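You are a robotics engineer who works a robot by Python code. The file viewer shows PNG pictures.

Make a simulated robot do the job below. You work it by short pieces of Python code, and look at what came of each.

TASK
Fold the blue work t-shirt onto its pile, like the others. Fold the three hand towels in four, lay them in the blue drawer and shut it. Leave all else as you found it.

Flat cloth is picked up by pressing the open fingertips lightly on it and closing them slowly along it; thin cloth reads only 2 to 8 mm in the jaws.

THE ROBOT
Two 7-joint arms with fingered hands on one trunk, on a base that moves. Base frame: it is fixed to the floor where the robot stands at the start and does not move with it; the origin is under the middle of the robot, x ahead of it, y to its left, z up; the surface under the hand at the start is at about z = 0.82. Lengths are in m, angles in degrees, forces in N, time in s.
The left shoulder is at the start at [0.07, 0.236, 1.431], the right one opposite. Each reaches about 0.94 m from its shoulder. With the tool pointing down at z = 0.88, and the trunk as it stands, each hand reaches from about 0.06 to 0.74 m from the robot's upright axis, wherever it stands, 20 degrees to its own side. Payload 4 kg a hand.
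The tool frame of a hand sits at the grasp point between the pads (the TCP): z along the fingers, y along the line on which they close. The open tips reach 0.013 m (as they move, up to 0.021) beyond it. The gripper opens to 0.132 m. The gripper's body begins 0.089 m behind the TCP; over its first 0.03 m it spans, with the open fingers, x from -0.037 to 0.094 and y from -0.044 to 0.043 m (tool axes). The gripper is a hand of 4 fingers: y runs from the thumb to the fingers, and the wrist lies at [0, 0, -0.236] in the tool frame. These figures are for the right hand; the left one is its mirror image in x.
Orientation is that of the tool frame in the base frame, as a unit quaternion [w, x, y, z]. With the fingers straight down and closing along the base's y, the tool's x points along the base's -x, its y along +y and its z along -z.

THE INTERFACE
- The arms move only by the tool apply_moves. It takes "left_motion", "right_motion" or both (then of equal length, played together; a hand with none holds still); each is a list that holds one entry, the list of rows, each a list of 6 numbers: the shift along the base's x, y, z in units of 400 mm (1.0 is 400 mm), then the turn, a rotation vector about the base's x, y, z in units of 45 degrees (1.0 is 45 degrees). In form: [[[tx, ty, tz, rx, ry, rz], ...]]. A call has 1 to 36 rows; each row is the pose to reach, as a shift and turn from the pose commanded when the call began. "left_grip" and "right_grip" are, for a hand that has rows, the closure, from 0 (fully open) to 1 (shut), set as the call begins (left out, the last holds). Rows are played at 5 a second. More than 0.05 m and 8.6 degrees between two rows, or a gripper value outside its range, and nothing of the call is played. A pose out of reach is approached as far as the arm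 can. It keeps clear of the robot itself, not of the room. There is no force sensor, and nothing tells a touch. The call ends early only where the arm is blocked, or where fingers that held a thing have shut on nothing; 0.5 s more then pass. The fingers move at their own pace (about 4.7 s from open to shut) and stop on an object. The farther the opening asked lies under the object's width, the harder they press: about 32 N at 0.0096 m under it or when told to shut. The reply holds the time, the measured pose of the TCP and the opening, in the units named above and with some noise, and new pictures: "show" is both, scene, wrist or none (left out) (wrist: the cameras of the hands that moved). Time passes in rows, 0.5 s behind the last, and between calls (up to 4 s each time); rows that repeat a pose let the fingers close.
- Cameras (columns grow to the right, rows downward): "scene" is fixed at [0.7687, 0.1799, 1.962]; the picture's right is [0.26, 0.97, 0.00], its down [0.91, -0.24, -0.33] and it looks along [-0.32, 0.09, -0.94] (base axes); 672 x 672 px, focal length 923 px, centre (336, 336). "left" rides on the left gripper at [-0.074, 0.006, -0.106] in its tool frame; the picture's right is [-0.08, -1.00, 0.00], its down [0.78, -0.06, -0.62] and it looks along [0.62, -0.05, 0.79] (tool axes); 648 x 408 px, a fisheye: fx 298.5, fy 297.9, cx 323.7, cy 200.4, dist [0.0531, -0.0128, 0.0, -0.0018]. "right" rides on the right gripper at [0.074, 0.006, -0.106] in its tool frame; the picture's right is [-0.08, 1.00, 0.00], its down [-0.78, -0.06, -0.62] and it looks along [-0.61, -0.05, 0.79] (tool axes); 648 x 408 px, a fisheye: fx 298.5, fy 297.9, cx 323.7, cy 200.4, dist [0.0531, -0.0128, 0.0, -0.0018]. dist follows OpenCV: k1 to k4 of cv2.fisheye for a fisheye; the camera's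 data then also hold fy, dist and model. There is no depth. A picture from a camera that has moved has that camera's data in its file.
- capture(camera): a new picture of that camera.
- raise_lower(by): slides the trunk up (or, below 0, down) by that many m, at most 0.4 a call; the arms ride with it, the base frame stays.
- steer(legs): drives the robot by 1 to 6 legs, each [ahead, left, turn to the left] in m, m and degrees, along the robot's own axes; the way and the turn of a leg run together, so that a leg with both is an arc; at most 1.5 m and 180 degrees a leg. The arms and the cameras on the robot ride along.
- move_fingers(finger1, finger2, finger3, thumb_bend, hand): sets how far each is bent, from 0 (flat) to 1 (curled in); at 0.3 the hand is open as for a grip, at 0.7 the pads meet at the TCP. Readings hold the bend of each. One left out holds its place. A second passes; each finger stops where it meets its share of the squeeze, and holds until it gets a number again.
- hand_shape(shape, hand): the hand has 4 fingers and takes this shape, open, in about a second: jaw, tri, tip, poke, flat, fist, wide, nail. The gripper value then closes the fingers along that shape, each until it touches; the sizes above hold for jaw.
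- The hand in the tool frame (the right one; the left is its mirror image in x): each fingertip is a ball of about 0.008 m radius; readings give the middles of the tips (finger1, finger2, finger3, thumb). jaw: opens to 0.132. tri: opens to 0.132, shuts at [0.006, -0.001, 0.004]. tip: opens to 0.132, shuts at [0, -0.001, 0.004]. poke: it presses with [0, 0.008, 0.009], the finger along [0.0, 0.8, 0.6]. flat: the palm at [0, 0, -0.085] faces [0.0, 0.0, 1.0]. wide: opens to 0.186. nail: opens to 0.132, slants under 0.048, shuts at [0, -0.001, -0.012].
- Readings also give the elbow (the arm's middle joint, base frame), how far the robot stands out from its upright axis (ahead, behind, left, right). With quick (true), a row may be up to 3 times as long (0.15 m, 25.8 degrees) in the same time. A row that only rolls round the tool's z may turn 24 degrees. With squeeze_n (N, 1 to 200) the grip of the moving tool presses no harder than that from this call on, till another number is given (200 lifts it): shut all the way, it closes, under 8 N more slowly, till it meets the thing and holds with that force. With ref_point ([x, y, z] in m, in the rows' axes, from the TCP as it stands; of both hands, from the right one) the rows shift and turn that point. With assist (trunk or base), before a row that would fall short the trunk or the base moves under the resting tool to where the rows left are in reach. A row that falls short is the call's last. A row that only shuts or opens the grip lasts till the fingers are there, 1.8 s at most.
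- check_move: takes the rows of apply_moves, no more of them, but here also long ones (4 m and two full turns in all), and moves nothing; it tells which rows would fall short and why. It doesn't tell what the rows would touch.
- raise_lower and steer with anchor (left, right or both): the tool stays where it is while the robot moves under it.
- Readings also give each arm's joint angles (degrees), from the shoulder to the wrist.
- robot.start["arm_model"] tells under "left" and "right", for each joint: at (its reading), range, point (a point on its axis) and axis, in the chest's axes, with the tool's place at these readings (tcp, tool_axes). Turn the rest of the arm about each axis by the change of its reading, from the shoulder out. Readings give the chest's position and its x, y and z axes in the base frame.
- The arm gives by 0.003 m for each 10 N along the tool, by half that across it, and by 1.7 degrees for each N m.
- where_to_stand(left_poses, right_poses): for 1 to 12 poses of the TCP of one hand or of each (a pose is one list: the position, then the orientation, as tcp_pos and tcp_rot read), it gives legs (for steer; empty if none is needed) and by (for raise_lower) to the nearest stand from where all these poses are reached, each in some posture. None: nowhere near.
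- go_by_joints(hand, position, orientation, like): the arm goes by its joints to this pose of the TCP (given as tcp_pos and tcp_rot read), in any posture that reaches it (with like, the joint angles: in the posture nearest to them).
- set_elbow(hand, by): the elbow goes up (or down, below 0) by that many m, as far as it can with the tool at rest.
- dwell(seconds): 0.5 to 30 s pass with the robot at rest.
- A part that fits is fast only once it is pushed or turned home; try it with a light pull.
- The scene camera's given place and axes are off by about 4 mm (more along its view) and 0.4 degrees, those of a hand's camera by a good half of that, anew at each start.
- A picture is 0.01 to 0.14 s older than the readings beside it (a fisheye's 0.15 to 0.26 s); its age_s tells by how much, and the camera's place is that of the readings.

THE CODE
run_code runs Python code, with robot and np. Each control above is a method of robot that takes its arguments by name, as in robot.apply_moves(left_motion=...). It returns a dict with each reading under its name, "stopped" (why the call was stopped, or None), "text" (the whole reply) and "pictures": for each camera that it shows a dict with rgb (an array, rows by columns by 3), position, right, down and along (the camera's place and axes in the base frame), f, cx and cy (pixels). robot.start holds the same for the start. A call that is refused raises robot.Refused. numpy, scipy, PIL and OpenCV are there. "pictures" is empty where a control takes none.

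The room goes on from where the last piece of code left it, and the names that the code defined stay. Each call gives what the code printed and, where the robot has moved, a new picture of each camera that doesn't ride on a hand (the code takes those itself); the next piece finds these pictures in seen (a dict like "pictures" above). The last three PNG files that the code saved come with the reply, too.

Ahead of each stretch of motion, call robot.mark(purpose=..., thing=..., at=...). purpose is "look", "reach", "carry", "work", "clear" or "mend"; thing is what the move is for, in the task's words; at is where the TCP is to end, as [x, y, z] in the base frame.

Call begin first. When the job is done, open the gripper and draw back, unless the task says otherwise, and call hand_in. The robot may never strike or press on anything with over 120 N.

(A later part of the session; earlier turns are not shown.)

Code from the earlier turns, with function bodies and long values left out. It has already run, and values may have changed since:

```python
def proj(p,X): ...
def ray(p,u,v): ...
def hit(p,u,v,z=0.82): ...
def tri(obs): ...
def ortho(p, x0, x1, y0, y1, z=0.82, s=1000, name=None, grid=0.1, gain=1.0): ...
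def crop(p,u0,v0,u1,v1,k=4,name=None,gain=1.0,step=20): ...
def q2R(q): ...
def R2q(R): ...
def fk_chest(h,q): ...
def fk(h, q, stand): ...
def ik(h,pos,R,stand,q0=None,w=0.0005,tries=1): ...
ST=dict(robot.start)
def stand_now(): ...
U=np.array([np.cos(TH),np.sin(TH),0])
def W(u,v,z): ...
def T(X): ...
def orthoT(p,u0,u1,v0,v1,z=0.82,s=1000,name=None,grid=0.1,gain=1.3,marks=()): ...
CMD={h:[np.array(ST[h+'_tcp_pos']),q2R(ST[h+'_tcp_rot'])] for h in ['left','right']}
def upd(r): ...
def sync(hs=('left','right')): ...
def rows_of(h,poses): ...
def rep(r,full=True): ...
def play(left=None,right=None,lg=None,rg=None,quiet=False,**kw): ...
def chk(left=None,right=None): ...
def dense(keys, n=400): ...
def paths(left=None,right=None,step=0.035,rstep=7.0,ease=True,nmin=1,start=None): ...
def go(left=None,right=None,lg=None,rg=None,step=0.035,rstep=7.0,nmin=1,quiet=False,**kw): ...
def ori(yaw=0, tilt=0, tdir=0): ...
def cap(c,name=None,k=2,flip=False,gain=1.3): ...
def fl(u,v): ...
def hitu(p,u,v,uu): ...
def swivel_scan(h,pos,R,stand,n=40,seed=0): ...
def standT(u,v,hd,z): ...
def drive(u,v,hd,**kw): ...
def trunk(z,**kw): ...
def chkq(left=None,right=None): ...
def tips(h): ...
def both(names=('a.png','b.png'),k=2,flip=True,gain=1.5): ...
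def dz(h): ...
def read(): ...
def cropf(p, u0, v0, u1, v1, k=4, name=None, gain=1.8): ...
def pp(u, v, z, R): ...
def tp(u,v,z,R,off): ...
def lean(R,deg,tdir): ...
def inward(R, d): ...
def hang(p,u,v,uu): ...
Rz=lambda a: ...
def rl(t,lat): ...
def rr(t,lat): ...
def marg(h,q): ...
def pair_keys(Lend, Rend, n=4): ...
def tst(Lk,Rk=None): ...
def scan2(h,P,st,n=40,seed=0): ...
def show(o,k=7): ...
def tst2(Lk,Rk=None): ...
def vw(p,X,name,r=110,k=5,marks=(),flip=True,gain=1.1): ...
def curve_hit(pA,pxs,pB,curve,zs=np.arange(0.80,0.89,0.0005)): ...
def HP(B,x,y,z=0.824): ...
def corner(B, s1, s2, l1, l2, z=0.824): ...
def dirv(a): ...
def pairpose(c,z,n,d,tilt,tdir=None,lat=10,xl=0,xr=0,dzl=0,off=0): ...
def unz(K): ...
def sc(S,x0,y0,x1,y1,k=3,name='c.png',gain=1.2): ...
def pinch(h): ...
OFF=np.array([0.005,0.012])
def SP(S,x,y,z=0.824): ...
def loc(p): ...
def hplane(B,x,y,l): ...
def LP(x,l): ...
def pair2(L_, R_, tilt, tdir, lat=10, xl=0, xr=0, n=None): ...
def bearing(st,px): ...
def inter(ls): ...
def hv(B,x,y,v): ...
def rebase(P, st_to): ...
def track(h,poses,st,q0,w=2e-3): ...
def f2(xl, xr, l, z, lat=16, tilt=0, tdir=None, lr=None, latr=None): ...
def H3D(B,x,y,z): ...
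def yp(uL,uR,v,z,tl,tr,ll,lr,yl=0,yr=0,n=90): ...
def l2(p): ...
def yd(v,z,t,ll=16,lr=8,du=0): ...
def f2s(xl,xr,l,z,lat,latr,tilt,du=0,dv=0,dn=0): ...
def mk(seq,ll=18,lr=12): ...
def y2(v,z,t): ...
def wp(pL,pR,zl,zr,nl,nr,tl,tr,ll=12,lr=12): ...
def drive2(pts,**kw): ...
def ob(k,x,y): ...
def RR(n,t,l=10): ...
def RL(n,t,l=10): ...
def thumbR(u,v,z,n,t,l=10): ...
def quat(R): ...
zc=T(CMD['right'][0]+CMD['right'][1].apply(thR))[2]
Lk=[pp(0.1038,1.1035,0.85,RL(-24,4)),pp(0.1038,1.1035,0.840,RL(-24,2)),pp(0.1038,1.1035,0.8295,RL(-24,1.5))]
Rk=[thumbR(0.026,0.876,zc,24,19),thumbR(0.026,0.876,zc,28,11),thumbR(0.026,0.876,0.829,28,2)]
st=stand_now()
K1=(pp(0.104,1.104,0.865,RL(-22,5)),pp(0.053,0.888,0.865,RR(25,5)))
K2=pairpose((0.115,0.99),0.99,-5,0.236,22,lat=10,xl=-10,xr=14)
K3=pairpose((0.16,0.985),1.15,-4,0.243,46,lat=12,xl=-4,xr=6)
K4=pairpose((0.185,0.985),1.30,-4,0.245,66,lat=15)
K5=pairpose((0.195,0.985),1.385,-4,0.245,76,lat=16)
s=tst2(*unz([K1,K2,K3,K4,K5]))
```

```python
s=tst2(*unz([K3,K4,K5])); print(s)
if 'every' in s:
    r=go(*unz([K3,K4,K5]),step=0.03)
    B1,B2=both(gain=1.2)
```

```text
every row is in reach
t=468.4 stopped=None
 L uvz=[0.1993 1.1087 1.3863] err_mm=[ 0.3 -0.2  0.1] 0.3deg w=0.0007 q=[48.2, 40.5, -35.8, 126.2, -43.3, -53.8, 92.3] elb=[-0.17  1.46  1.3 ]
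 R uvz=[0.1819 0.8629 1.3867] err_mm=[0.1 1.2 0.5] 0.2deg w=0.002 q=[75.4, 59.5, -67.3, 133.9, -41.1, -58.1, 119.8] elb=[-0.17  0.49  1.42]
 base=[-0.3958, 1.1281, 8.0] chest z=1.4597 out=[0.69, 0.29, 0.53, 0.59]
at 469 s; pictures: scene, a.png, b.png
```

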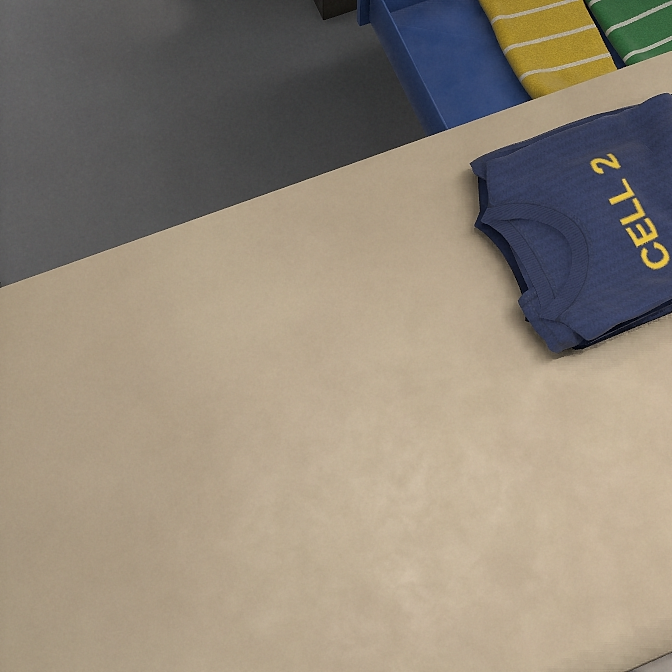

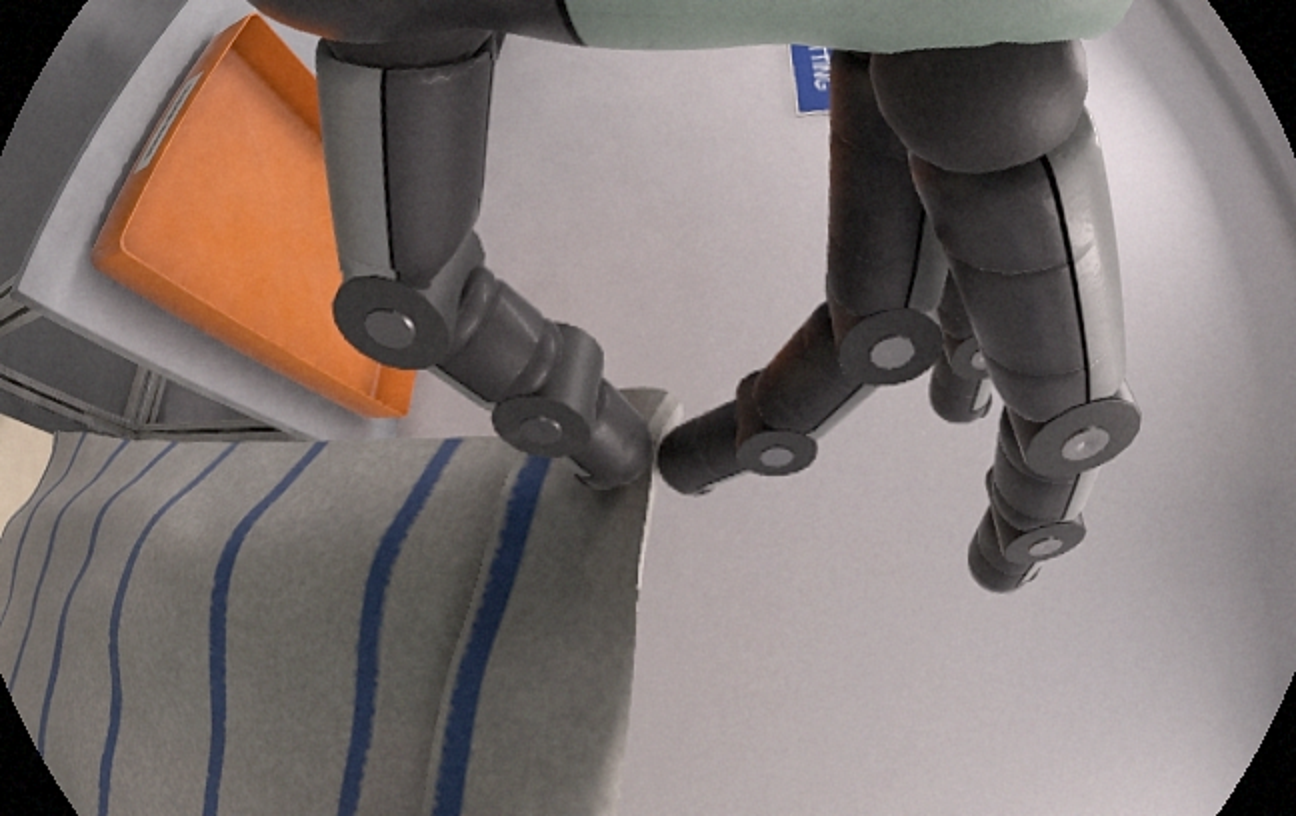

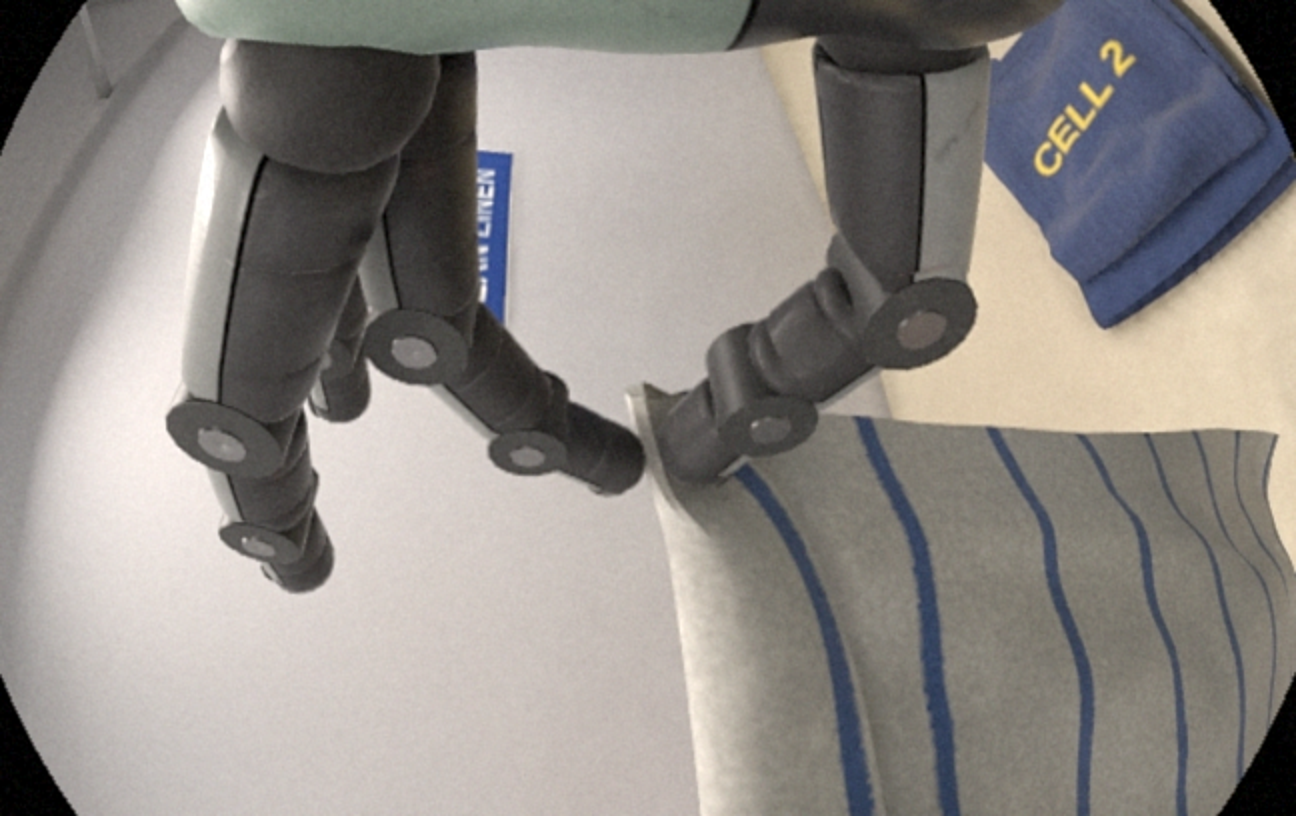

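```python
stF=(-0.415,0.33,-27); sF=standT(*stF,1.37)
n1=-35.0; nv=dirv(n1); ev=dirv(n1+90); C0=np.array([0.111,0.074])
def fp(x,z,t,lat=14,d=0.245): return pairpose(C0+x*nv,z,n1,d,t,lat=lat)
seq=[(0.0,1.295,72),(0.07,1.27,70),(0.17,1.17,66),(0.28,1.06,62),(0.225,1.025,50),(0.175,0.975,35),(0.12,0.912,16),(0.085,0.868,2),(0.085,0.868,-6)]
for i,h in enumerate(('left','right')):
    print(h)
    for a in seq:
        o=scan2(h,fp(*a)[i],sF,n=14); b=max(o,key=lambda a:a[0]) if o else None
        print('  ',a,len(o),(round(b[0]),b[1].round(0),b[2].round(2)) if b else None)
# hem height now
for p in [(1277,435),(1240,432),(1196,432),(1148,433),(1082,435),(993,430),(862,420)]:
    d=ray(B2,*fl(*p)); o_=B2['position']; t=(0.2-T(o_)[0])/(d@U); print(p,T(o_+t*d).round(3))
```

```text
left
   (0.0, 1.295, 72) 13 (10, array([ 45.,  47., -24., 134., -64., -46., 110.]), array([0.04, 0.64, 1.22]))
   (0.07, 1.27, 70) 12 (24, array([ 42.,  36., -22., 120., -57., -47.,  91.]), array([0.03, 0.58, 1.18]))
   (0.17, 1.17, 66) 13 (48, array([ 50.,  36., -45.,  96., -31., -36.,  76.]), array([0.05, 0.57, 1.2 ]))
   (0.28, 1.06, 62) 13 (47, array([ 74.,  24., -91.,  56., -12., -11.,  94.]), array([0.08, 0.46, 1.28]))
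   (0.225, 1.025, 50) 12 (51, array([ 70.,  28., -81.,  65., -28., -16.,  95.]), array([0.08, 0.49, 1.27]))
   (0.175, 0.975, 35) 11 (37, array([ 67.,  26., -72.,  61., -47., -17.,  96.]), array([0.08, 0.48, 1.25]))
   (0.12, 0.912, 16) 10 (19, array([ 66.,  16., -66.,  41., -65., -15.,  92.]), array([0.06, 0.42, 1.25]))
   (0.085, 0.868, 2) 10 (21, array([ 50.,  -2.,   8.,  32., -43., -80.,  31.]), array([0.  , 0.37, 1.17]))
   (0.085, 0.868, -6) 9 (12, array([ 60.,  -6.,  12.,  14.,   0., -82.,  -7.]), array([0.02, 0.34, 1.23]))
right
   (0.0, 1.295, 72) 14 (3, array([ 74.,  44., -89., 141.,  63., -92.,  29.]), array([-0.33, -0.22,  1.29]))
   (0.07, 1.27, 70) 13 (16, array([ 35.,  16., -42., 128.,  64., -82., -19.]), array([-0.31, -0.08,  1.11]))
   (0.17, 1.17, 66) 13 (37, array([ 69.,  44., -76., 107., -24., -55., 105.]), array([-0.34, -0.22,  1.28]))
   (0.28, 1.06, 62) 13 (51, array([ 54.,  28., -60.,  73., -11., -38.,  75.]), array([-0.29, -0.16,  1.2 ]))
   (0.225, 1.025, 50) 11 (55, array([ 69.,  34., -82.,  80., -29., -36., 109.]), array([-0.28, -0.19,  1.26]))
   (0.175, 0.975, 35) 11 (36, array([ 64.,  31., -72.,  77., -48., -34., 115.]), array([-0.28, -0.18,  1.24]))
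   (0.12, 0.912, 16) 10 (21, array([ 34.,  -2.,   4.,  67., -55., -80.,  59.]), array([-0.26, -0.  ,  1.1 ]))
   (0.085, 0.868, 2) 10 (17, array([ 42.,  -1.,   6.,  48., -67., -80.,  70.]), array([-0.24, -0.02,  1.13]))
   (0.085, 0.868, -6) 9 (21, array([ 52.,   0.,   6.,  29., -63., -79.,  68.]), array([-0.21, -0.05,  1.18]))
(1277, 435) [0.2   0.846 0.906]
(1240, 432) [0.2   0.844 0.999]
(1196, 432) [0.2   0.845 1.078]
(1148, 433) [0.2   0.847 1.139]
(1082, 435) [0.2   0.849 1.2  ]
(993, 430) [0.2   0.847 1.256]
(862, 420) [0.2   0.845 1.314]
at 469 s; pictures: none, as the robot has not moved
```

```python
robot.mark(purpose='carry',thing='white hand towel',at=[float(x) for x in W(0.2,0.17,1.385)])
r=drive2([(-0.455,0.55,-3),(-0.415,0.33,-27)])
B1,B2=both(gain=1.2)
```

```text
t=473.9 stopped=None
 L uvz=[0.2107 0.1021 1.3859] err_mm=[0. 0. 0.] 0.0deg w=0.0007 q=[48.1, 40.7, -35.6, 126.2, -43.3, -53.2, 92.3] elb=[0.05 0.59 1.3 ]
 R uvz=[ 0.0804 -0.1073  1.3854] err_mm=[0. 0. 0.] 0.0deg w=0.002 q=[75.5, 59.2, -67.3, 133.9, -42.2, -58.6, 120.7] elb=[-0.4  -0.27  1.42]
 base=[-0.2741, 0.4492, -19.7] chest z=1.4598 out=[0.69, 0.29, 0.53, 0.6]
 legs [[0.005, -0.458, -4.2], [0.096, -0.204, -24.0]] stand uv [-0.412  0.319  0.   ] -26.5
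at 475 s; pictures: scene, a.png, b.png
```

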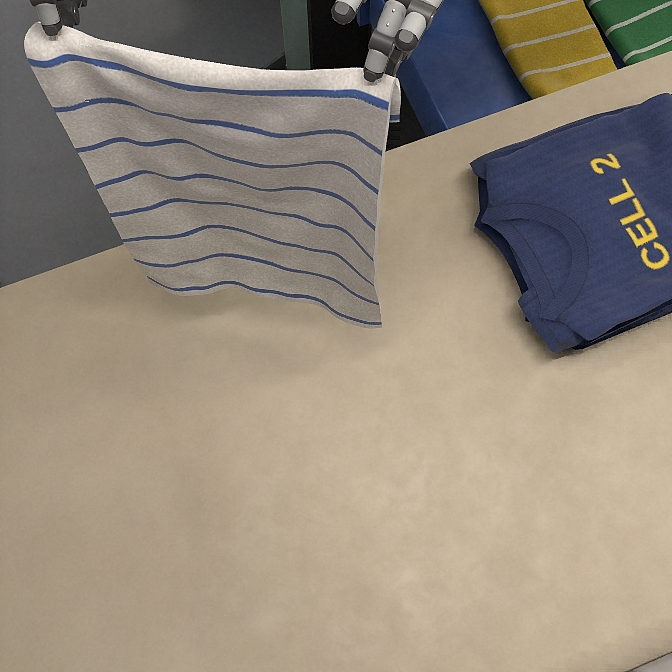

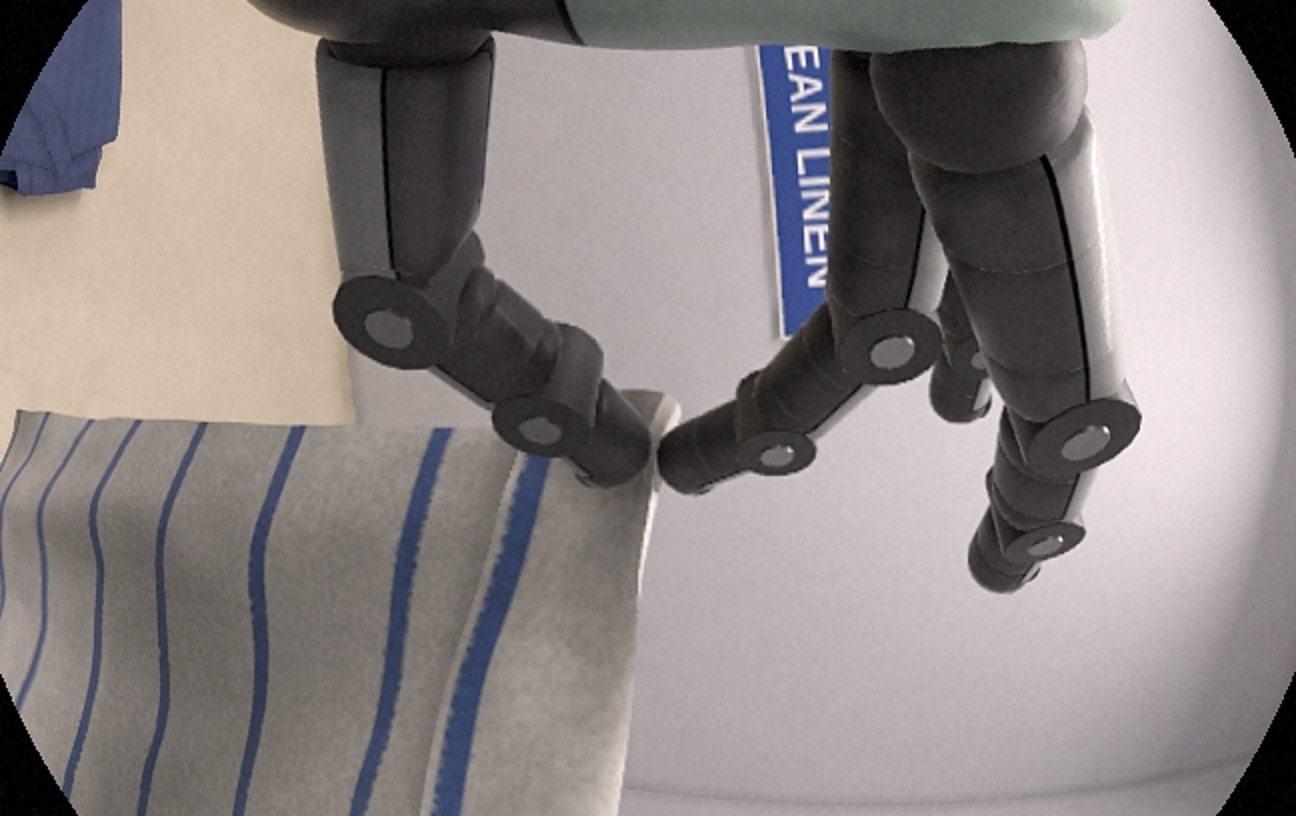

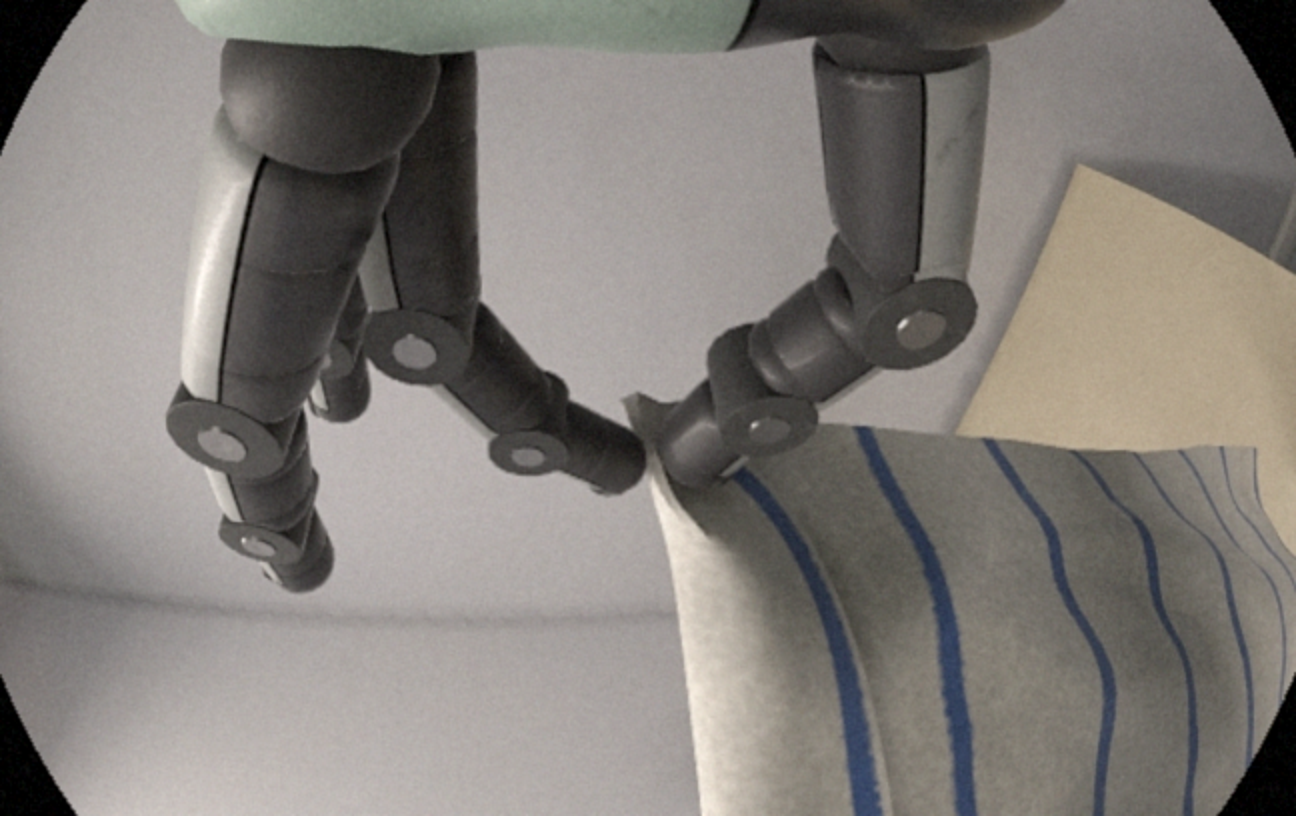

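```python
S=cap('scene'); B1,B2=both(gain=1.2)
bk=sc(S,0,0,450,350,k=3,name='c.png')
```

```text
at 480 s; pictures: a.png, b.png, c.png
```

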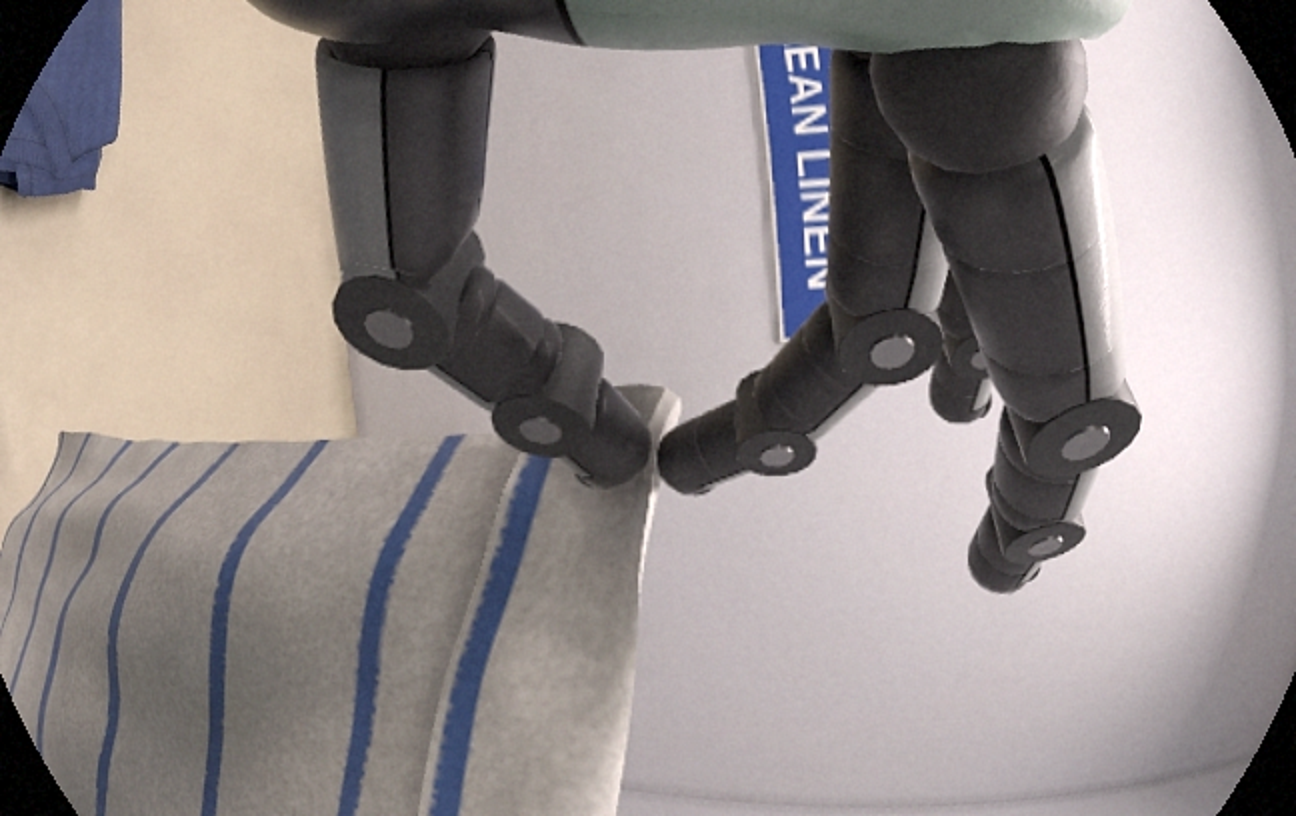

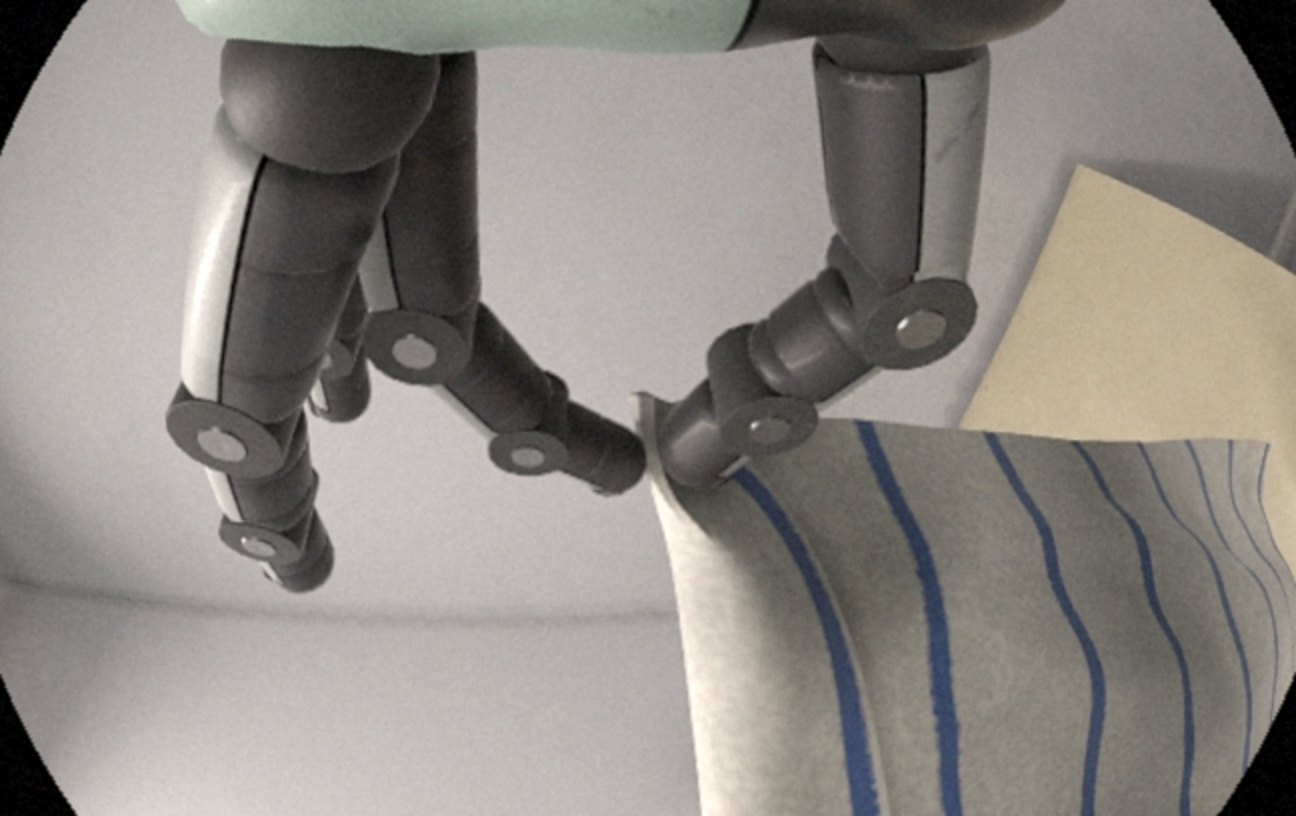

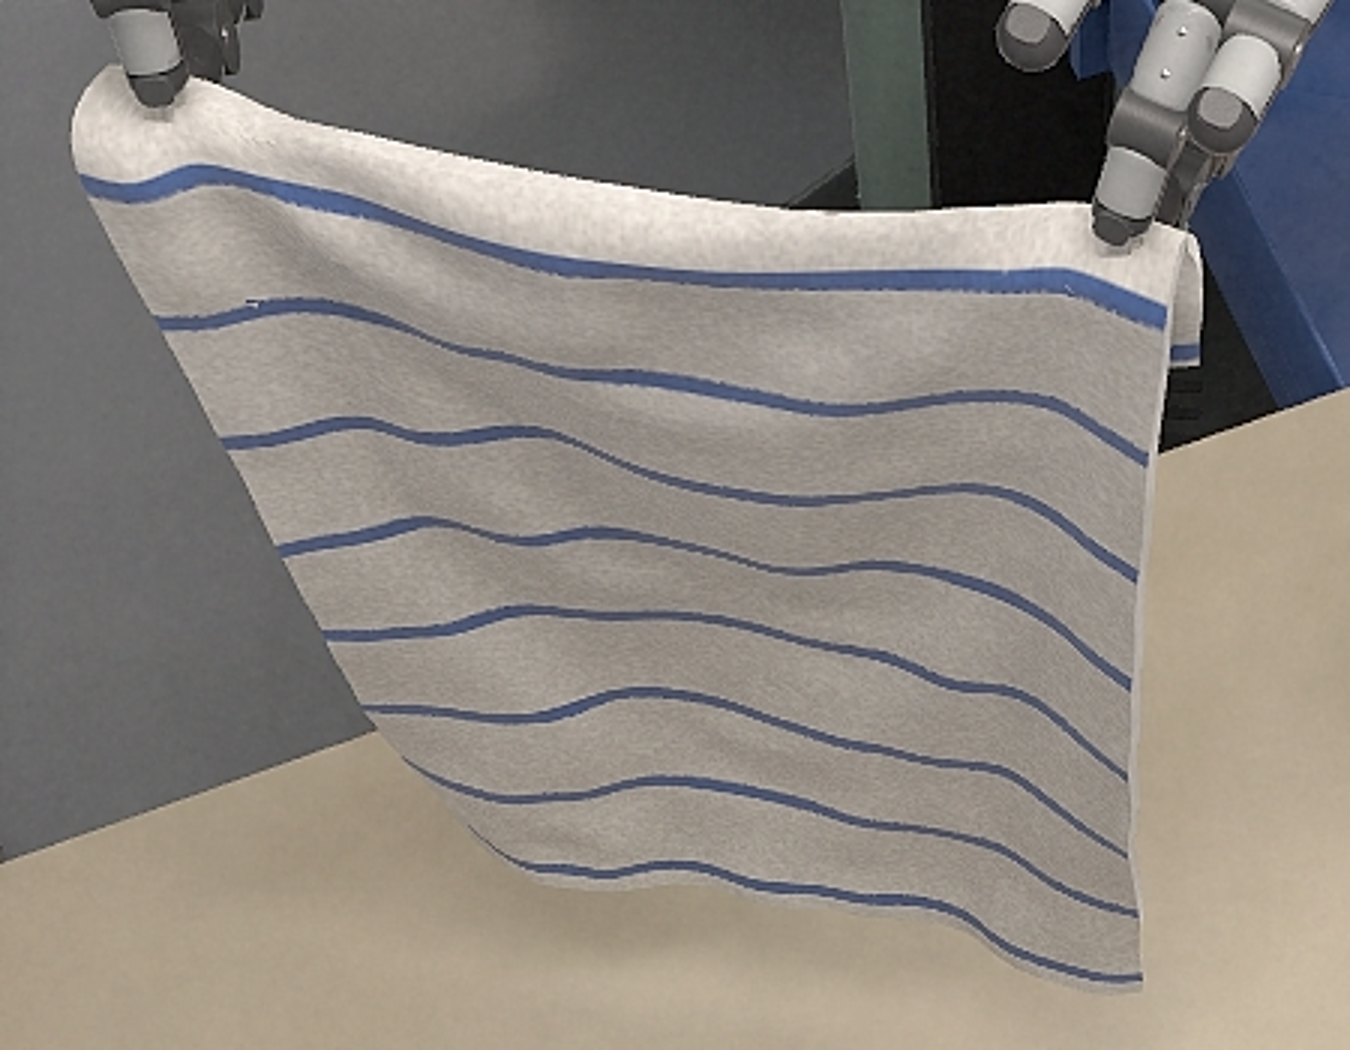

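```python
Sc=dict(S); Sc['position']=S['position']-(W(OFF[0],OFF[1],0)-W(0,0,0))
print('left side')
for a,b in (((1147,462),(454,437)),((1136,578),(322,442)),((1131,686),(233,445)),((1127,778),(174,444)),((1127,856),(126,442)),((1137,914),(87,435)),((1142,992),(61,432))):
    X,e=tri([(Sc,*bk(*a)),(B1,*fl(*b))]); print(T(X).round(3),e)
print('right side')
for a,b in (((160,324),(866,422)),((222,443),(990,434)),((279,551),(1078,443)),((326,636),(1141,443)),((364,708),(1188,441)),((405,760),(1230,440)),((462,820),(1270,444))):
    X,e=tri([(Sc,*bk(*a)),(B2,*fl(*b))]); print(T(X).round(3),e)
print(pinch('left'),pinch('right'))
for h in ('left','right'): print(proj(Sc,W(*tips(h)[1])), bk(1120,232), bk(158,92))
```

```text
left side
[0.246 0.097 1.312] [array([ 5.5, -0.9]), array([ 0.9, -6.9])]
[0.248 0.096 1.25 ] [array([ 4.8, -0.6]), array([ 0.7, -5.6])]
[0.252 0.094 1.187] [array([ 3.7, -0.4]), array([ 0.5, -3.9])]
[0.256 0.094 1.126] [array([ 3.5, -0.3]), array([ 0.4, -3.4])]
[0.259 0.095 1.064] [array([ 2.8, -0.3]), array([ 0.3, -2.5])]
[0.259 0.101 1.003] [array([ 1.8, -0.2]), array([ 0.2, -1.5])]
[0.266 0.103 0.932] [array([ 1.2, -0.1]), array([ 0.1, -0.9])]
right side
[ 0.098 -0.141  1.3  ] [array([0.5, 0.1]), array([0.3, 0.5])]
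[ 0.1   -0.14   1.239] [array([1.3, 0.3]), array([0.8, 1.2])]
[ 0.103 -0.139  1.177] [array([1.6, 0.2]), array([0.8, 1.4])]
[ 0.102 -0.138  1.116] [array([1.1, 0.1]), array([0.6, 0.9])]
[ 0.1   -0.138  1.057] [array([0.9, 0. ]), array([0.5, 0.7])]
[ 0.096 -0.134  0.998] [array([ 0.9, -0. ]), array([0.4, 0.7])]
[ 0.093 -0.125  0.927] [array([ 0.1, -0.1]), array([0.1, 0.1])]
[0.21388987 0.09843529 1.38472612] [ 0.0850414  -0.10858306  1.38421721]
[376.66388614  61.05772782] (372.8333333333333, 76.83333333333333) (52.166666666666664, 30.166666666666668)
[54.84582366 13.37153355] (372.8333333333333, 76.83333333333333) (52.166666666666664, 30.166666666666668)
at 480 s; pictures: none, as the robot has not moved
```

```python
robot.mark(purpose='work',thing='white hand towel',at=[float(x) for x in W(0.25,0.11,0.87)])
trunk(1.37)
n1=-34.0; nv=dirv(n1); ev=dirv(n1+90); C0=np.array([0.106,0.045])
def fp(x,z,t,lat=14,d=0.247,l=0): return pairpose(C0+x*nv+l*ev,z,n1,d,t,lat=lat)
x,y,h=ST['robot x, y, heading']; print('r',np.linalg.norm(C0-T([x,y,0])[:2]))
A=[fp(0,1.29,68)]
Bq=[fp(0.02,1.275,68),fp(0.09,1.253,68),fp(0.19,1.16,66),fp(0.295,1.055,62)]
Cq=[fp(0.24,1.02,50),fp(0.19,0.97,35),fp(0.135,0.91,16),fp(0.095,0.868,2)]
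print(tst2(*unz(A))); print(tst2(*unz(A+Bq))); print(tst2(*unz(A+Bq+Cq)))
```

```text
t=481.3 stopped=None
 L uvz=[0.2111 0.1047 1.2973] err_mm=[0. 0. 0.] 0.0deg w=0.0007 q=[48.3, 40.7, -35.6, 126.2, -43.5, -53.2, 92.5] elb=[0.05 0.59 1.21]
 R uvz=[ 0.0803 -0.1043  1.2969] err_mm=[0. 0. 0.] 0.0deg w=0.002 q=[75.4, 59.2, -67.0, 133.9, -42.2, -58.6, 120.6] elb=[-0.4  -0.27  1.33]
 base=[-0.2741, 0.4494, -19.7] chest z=1.3698 out=[0.69, 0.29, 0.53, 0.59]
r 0.5863689893443023
right hand would fall short: row 2 (row 2: joint 5, 7 at its end (1 is at the shoulder); short by 0.018 m and 2.0 degrees)
right hand would fall short: row 3 (row 3: joint 5, 7 at its end (1 is at the shoulder); short by 0.012 m and 3.0 degrees)
right hand would fall short: row 3 (row 3: joint 5, 7 at its end (1 is at the shoulder); short by 0.011 m and 3.0 degrees)
at 481 s; pictures: scene
```

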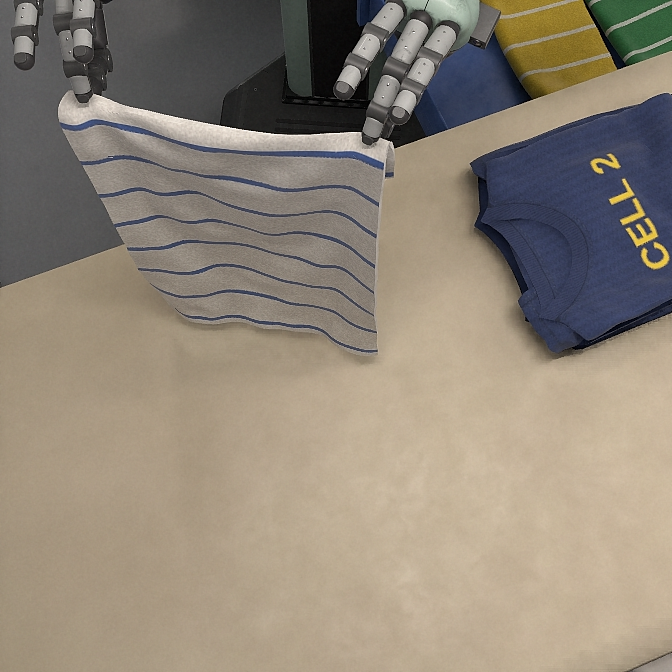

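```python
for x0,t,lat,n1 in ((0.0,78,16,-33),(0.012,76,16,-33),(0.012,76,20,-33),(0.02,76,16,-33),(0.0,78,20,-32)):
    nv=dirv(n1); ev=dirv(n1+90)
    A=[fp(x0,1.29,t,lat)]
    Bq=[fp(x0+0.02,1.275,t-1,lat),fp(x0+0.09,1.253,72,lat),fp(x0+0.19,1.16,66),fp(x0+0.295,1.055,62)]
    Cq=[fp(x0+0.24,1.02,50),fp(x0+0.19,0.97,35),fp(x0+0.135,0.91,16),fp(x0+0.095,0.868,2)]
    print(x0,t,lat,n1,'|',tst2(*unz(A)),'|',tst2(*unz(A+Bq+Cq)))
```

```text
0.0 78 16 -33 | every row is in reach | every row is in reach
0.012 76 16 -33 | every row is in reach | every row is in reach
0.012 76 20 -33 | every row is in reach | every row is in reach
0.02 76 16 -33 | every row is in reach | every row is in reach
0.0 78 20 -32 | every row is in reach | every row is in reach
at 486 s; pictures: scene
```

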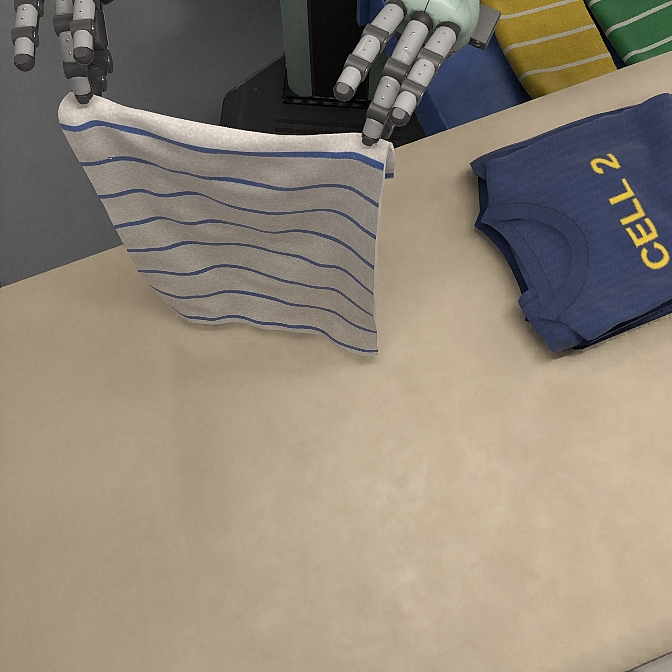

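```python
n1=-33.0; nv=dirv(n1); ev=dirv(n1+90)
r=go(*unz([fp(0,1.292,78,16)]),step=0.012)
```

```text
t=492.5 stopped=None
 L uvz=[0.1702 0.153  1.2914] err_mm=[ 0.1  0.7 -1.6] 0.4deg w=0.0007 q=[40.7, 49.9, -31.6, 137.9, -41.0, -52.1, 95.4] elb=[0.03 0.65 1.21]
 R uvz=[ 0.0356 -0.0573  1.292 ] err_mm=[ 1.5 -0.1 -1. ] 0.4deg w=0.002 q=[93.6, 47.8, -81.8, 144.1, -84.7, -67.8, 173.5] elb=[-0.33 -0.25  1.39]
 base=[-0.2741, 0.4494, -19.7] chest z=1.3699 out=[0.63, 0.29, 0.57, 0.54]
at 493 s; pictures: scene
```

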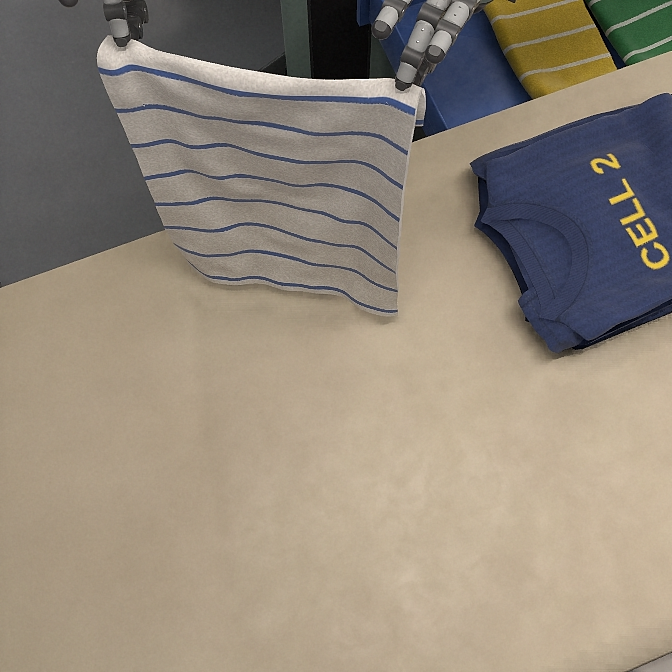

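```python
Bq=[fp(0.02,1.274,77,16),fp(0.09,1.252,73,16),fp(0.19,1.16,66)]
s=tst2(*unz(Bq+[fp(0.295,1.055,62)])); print(s)
if 'every' in s:
    r=go(*unz(Bq),step=0.018)
    B1,B2=both(gain=1.2)
```

```text
every row is in reach
t=498.9 stopped=None
 L uvz=[0.3295 0.0494 1.1613] err_mm=[-0.1  0.9 -0.7] 0.4deg w=0.0007 q=[48.0, 31.1, -43.3, 94.1, -27.5, -40.0, 71.1] elb=[0.05 0.53 1.18]
 R uvz=[ 0.1939 -0.1592  1.1614] err_mm=[ 0.2  1.5 -0.6] 0.3deg w=0.002 q=[78.2, 47.6, -88.7, 104.5, -18.3, -47.3, 107.0] elb=[-0.33 -0.25  1.32]
 base=[-0.2741, 0.4494, -19.7] chest z=1.3697 out=[0.84, 0.29, 0.48, 0.54]
at 500 s; pictures: scene, a.png, b.png
```

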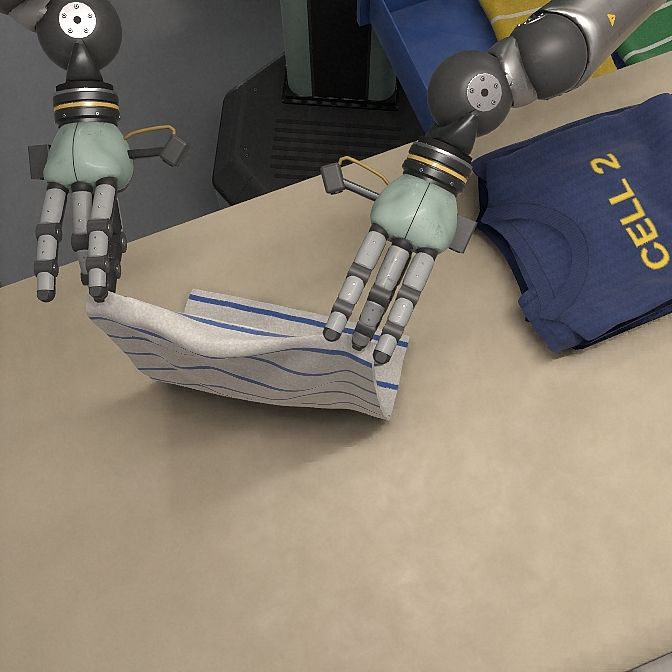

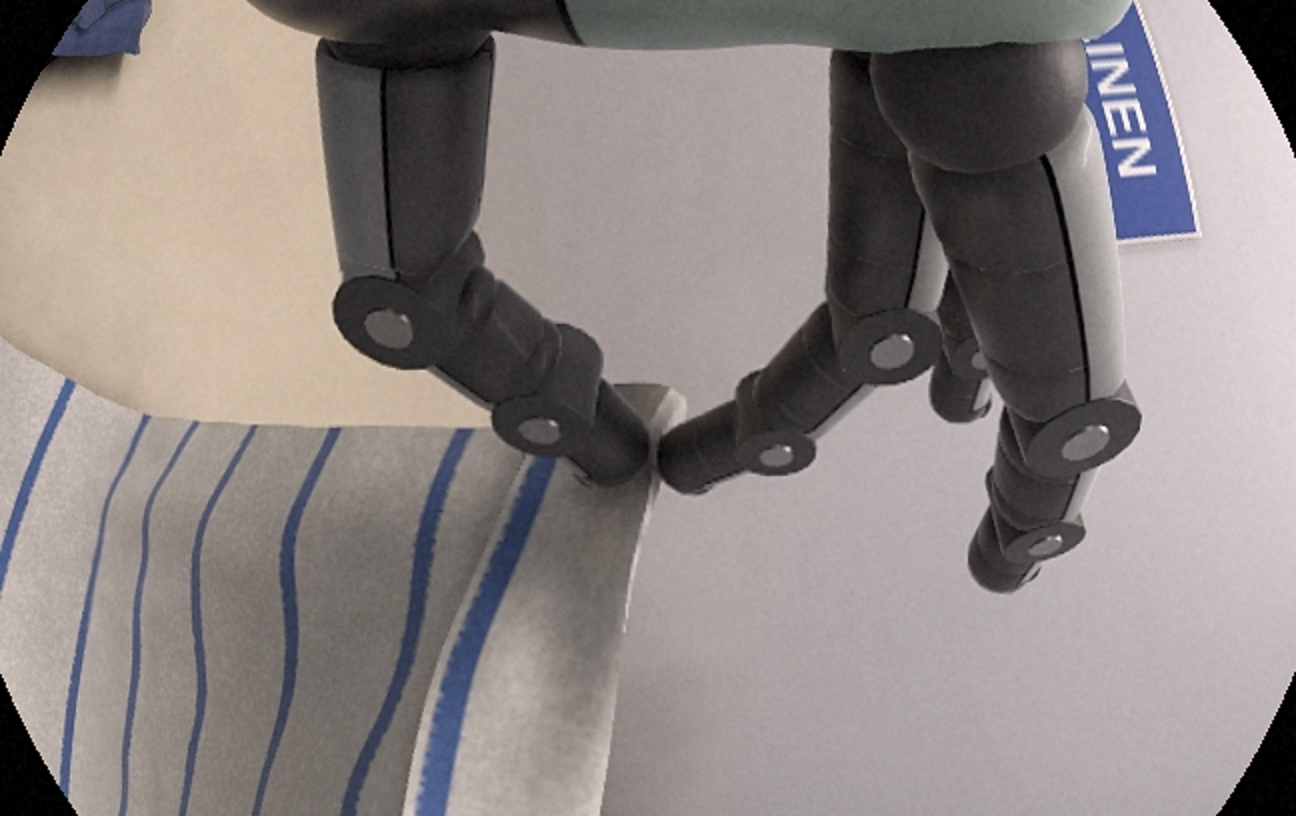

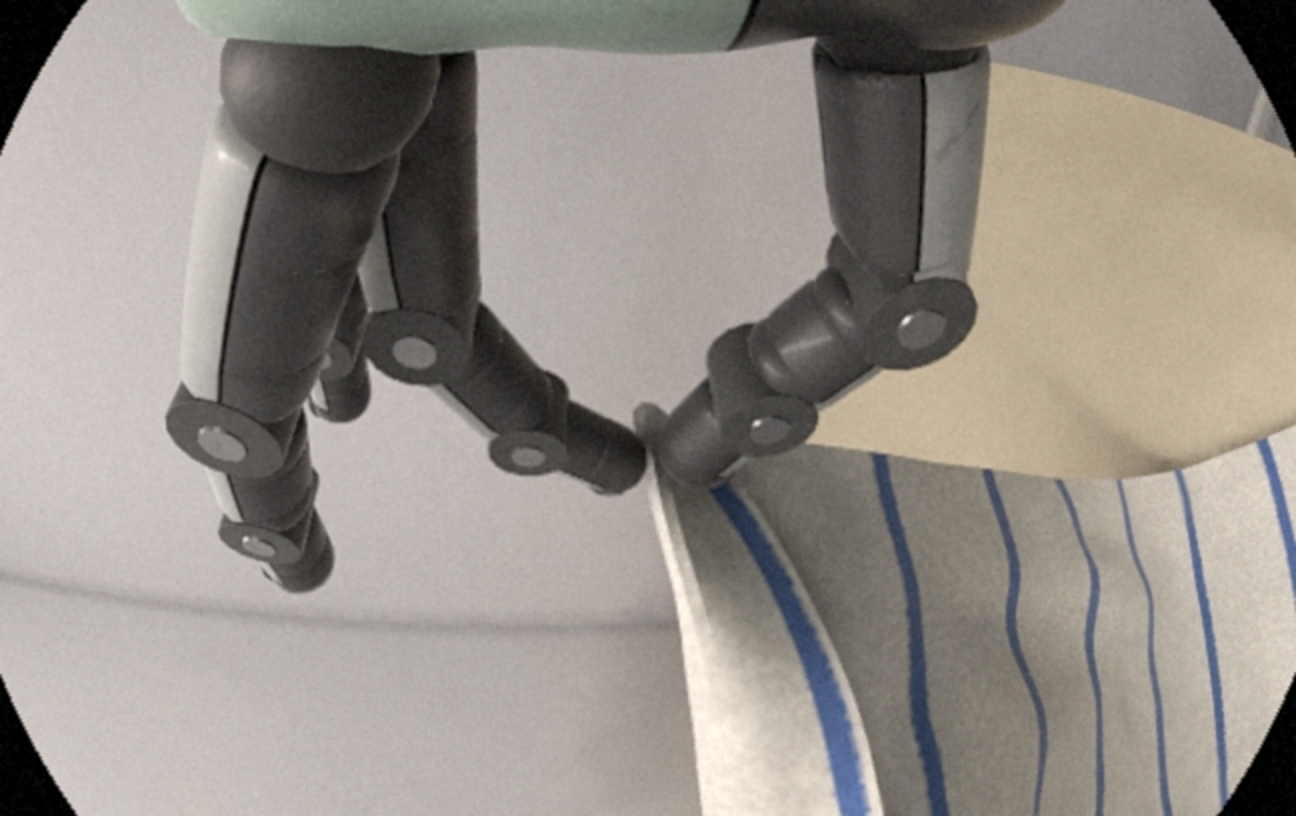

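```python
S=seen['scene']; bk=sc(S,60,250,440,450,k=3,name='c.png')
def lc(p): p=np.asarray(p)[:2]-C0; return np.round([p@nv,p@ev],4)
print(lc(SP(S,191,289.5,0.822)),lc(SP(S,408.5,338,0.822)), lc(SP(S,398,386,0.823)), lc(SP(S,185,315,0.823)))
print('R cam stripe9 end',lc(HP(B2,1262,440,0.823)),'stripe8',lc(HP(B2,1178,471,0.824)),'L cam stripe8',lc(HP(B1,70,380,0.823)))
vw(B2,pinch('right'),'b.png',r=60,k=8,gain=1.5)
```

```text
[ 0.0557 -0.1255] [0.0669 0.1701] [0.1341 0.1678] [ 0.0927 -0.1241]
R cam stripe9 end [ 0.1206 -0.1301] stripe8 [ 0.1762 -0.1332] L cam stripe8 [0.1295 0.1689]
at 500 s; pictures: c.png, b.png
```

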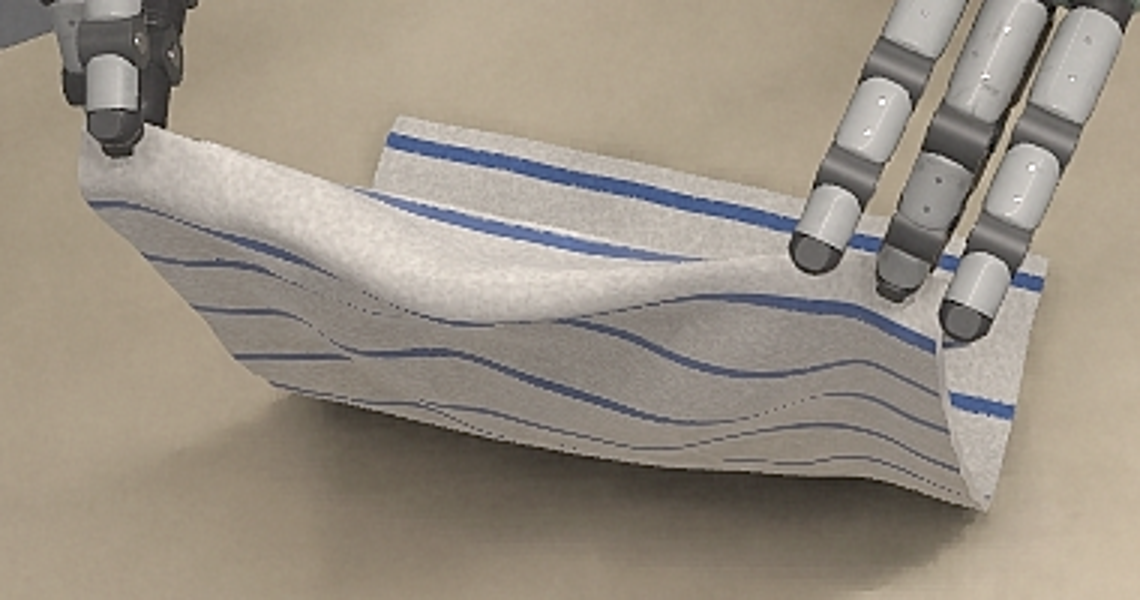

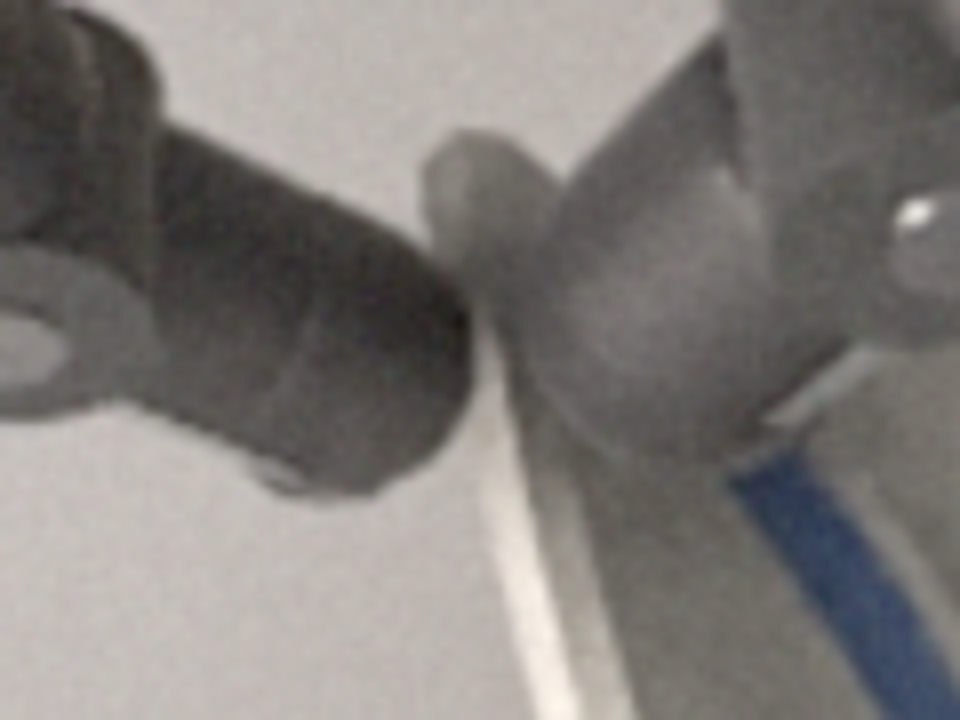

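```python
Hx=0.061; Hl=0.016
def fq(x,z,t,lat=14,d=0.251,dn=-2):
    return pairpose(C0+(Hx+x)*nv+Hl*ev,z,n1+dn,d,t,lat=lat)
Far=[fq(0.243,1.05,62)]
for tt in (2,6,10,14):
    Cq=[fq(0.185,1.014,50),fq(0.135,0.966,36),fq(0.085,0.908,tt+12,12),fq(0.052,0.866,tt,10)]
    print(tt,tst2(*unz(Far+Cq)))
if 'every' in tst2(*unz(Far)):
    r=go(*unz(Far),step=0.022)
    B1,B2=both(gain=1.2)
```

```text
2 every row is in reach
6 every row is in reach
10 every row is in reach
14 every row is in reach
t=506.8 stopped=None
 L uvz=[ 0.4392 -0.002   1.0508] err_mm=[ 0.3 -1.1 -1.5] 0.2deg w=0.0007 q=[58.9, 14.1, -48.4, 45.1, -21.9, -14.7, 55.6] elb=[0.06 0.42 1.21]
 R uvz=[ 0.2946 -0.2096  1.0514] err_mm=[ 1.1 -1.1 -0.9] 0.2deg w=0.002 q=[73.2, 29.5, -92.7, 67.6, -10.1, -30.9, 102.7] elb=[-0.25 -0.19  1.28]
 base=[-0.2741, 0.4495, -19.7] chest z=1.3699 out=[0.96, 0.29, 0.38, 0.45]
at 508 s; pictures: scene, a.png, b.png
```

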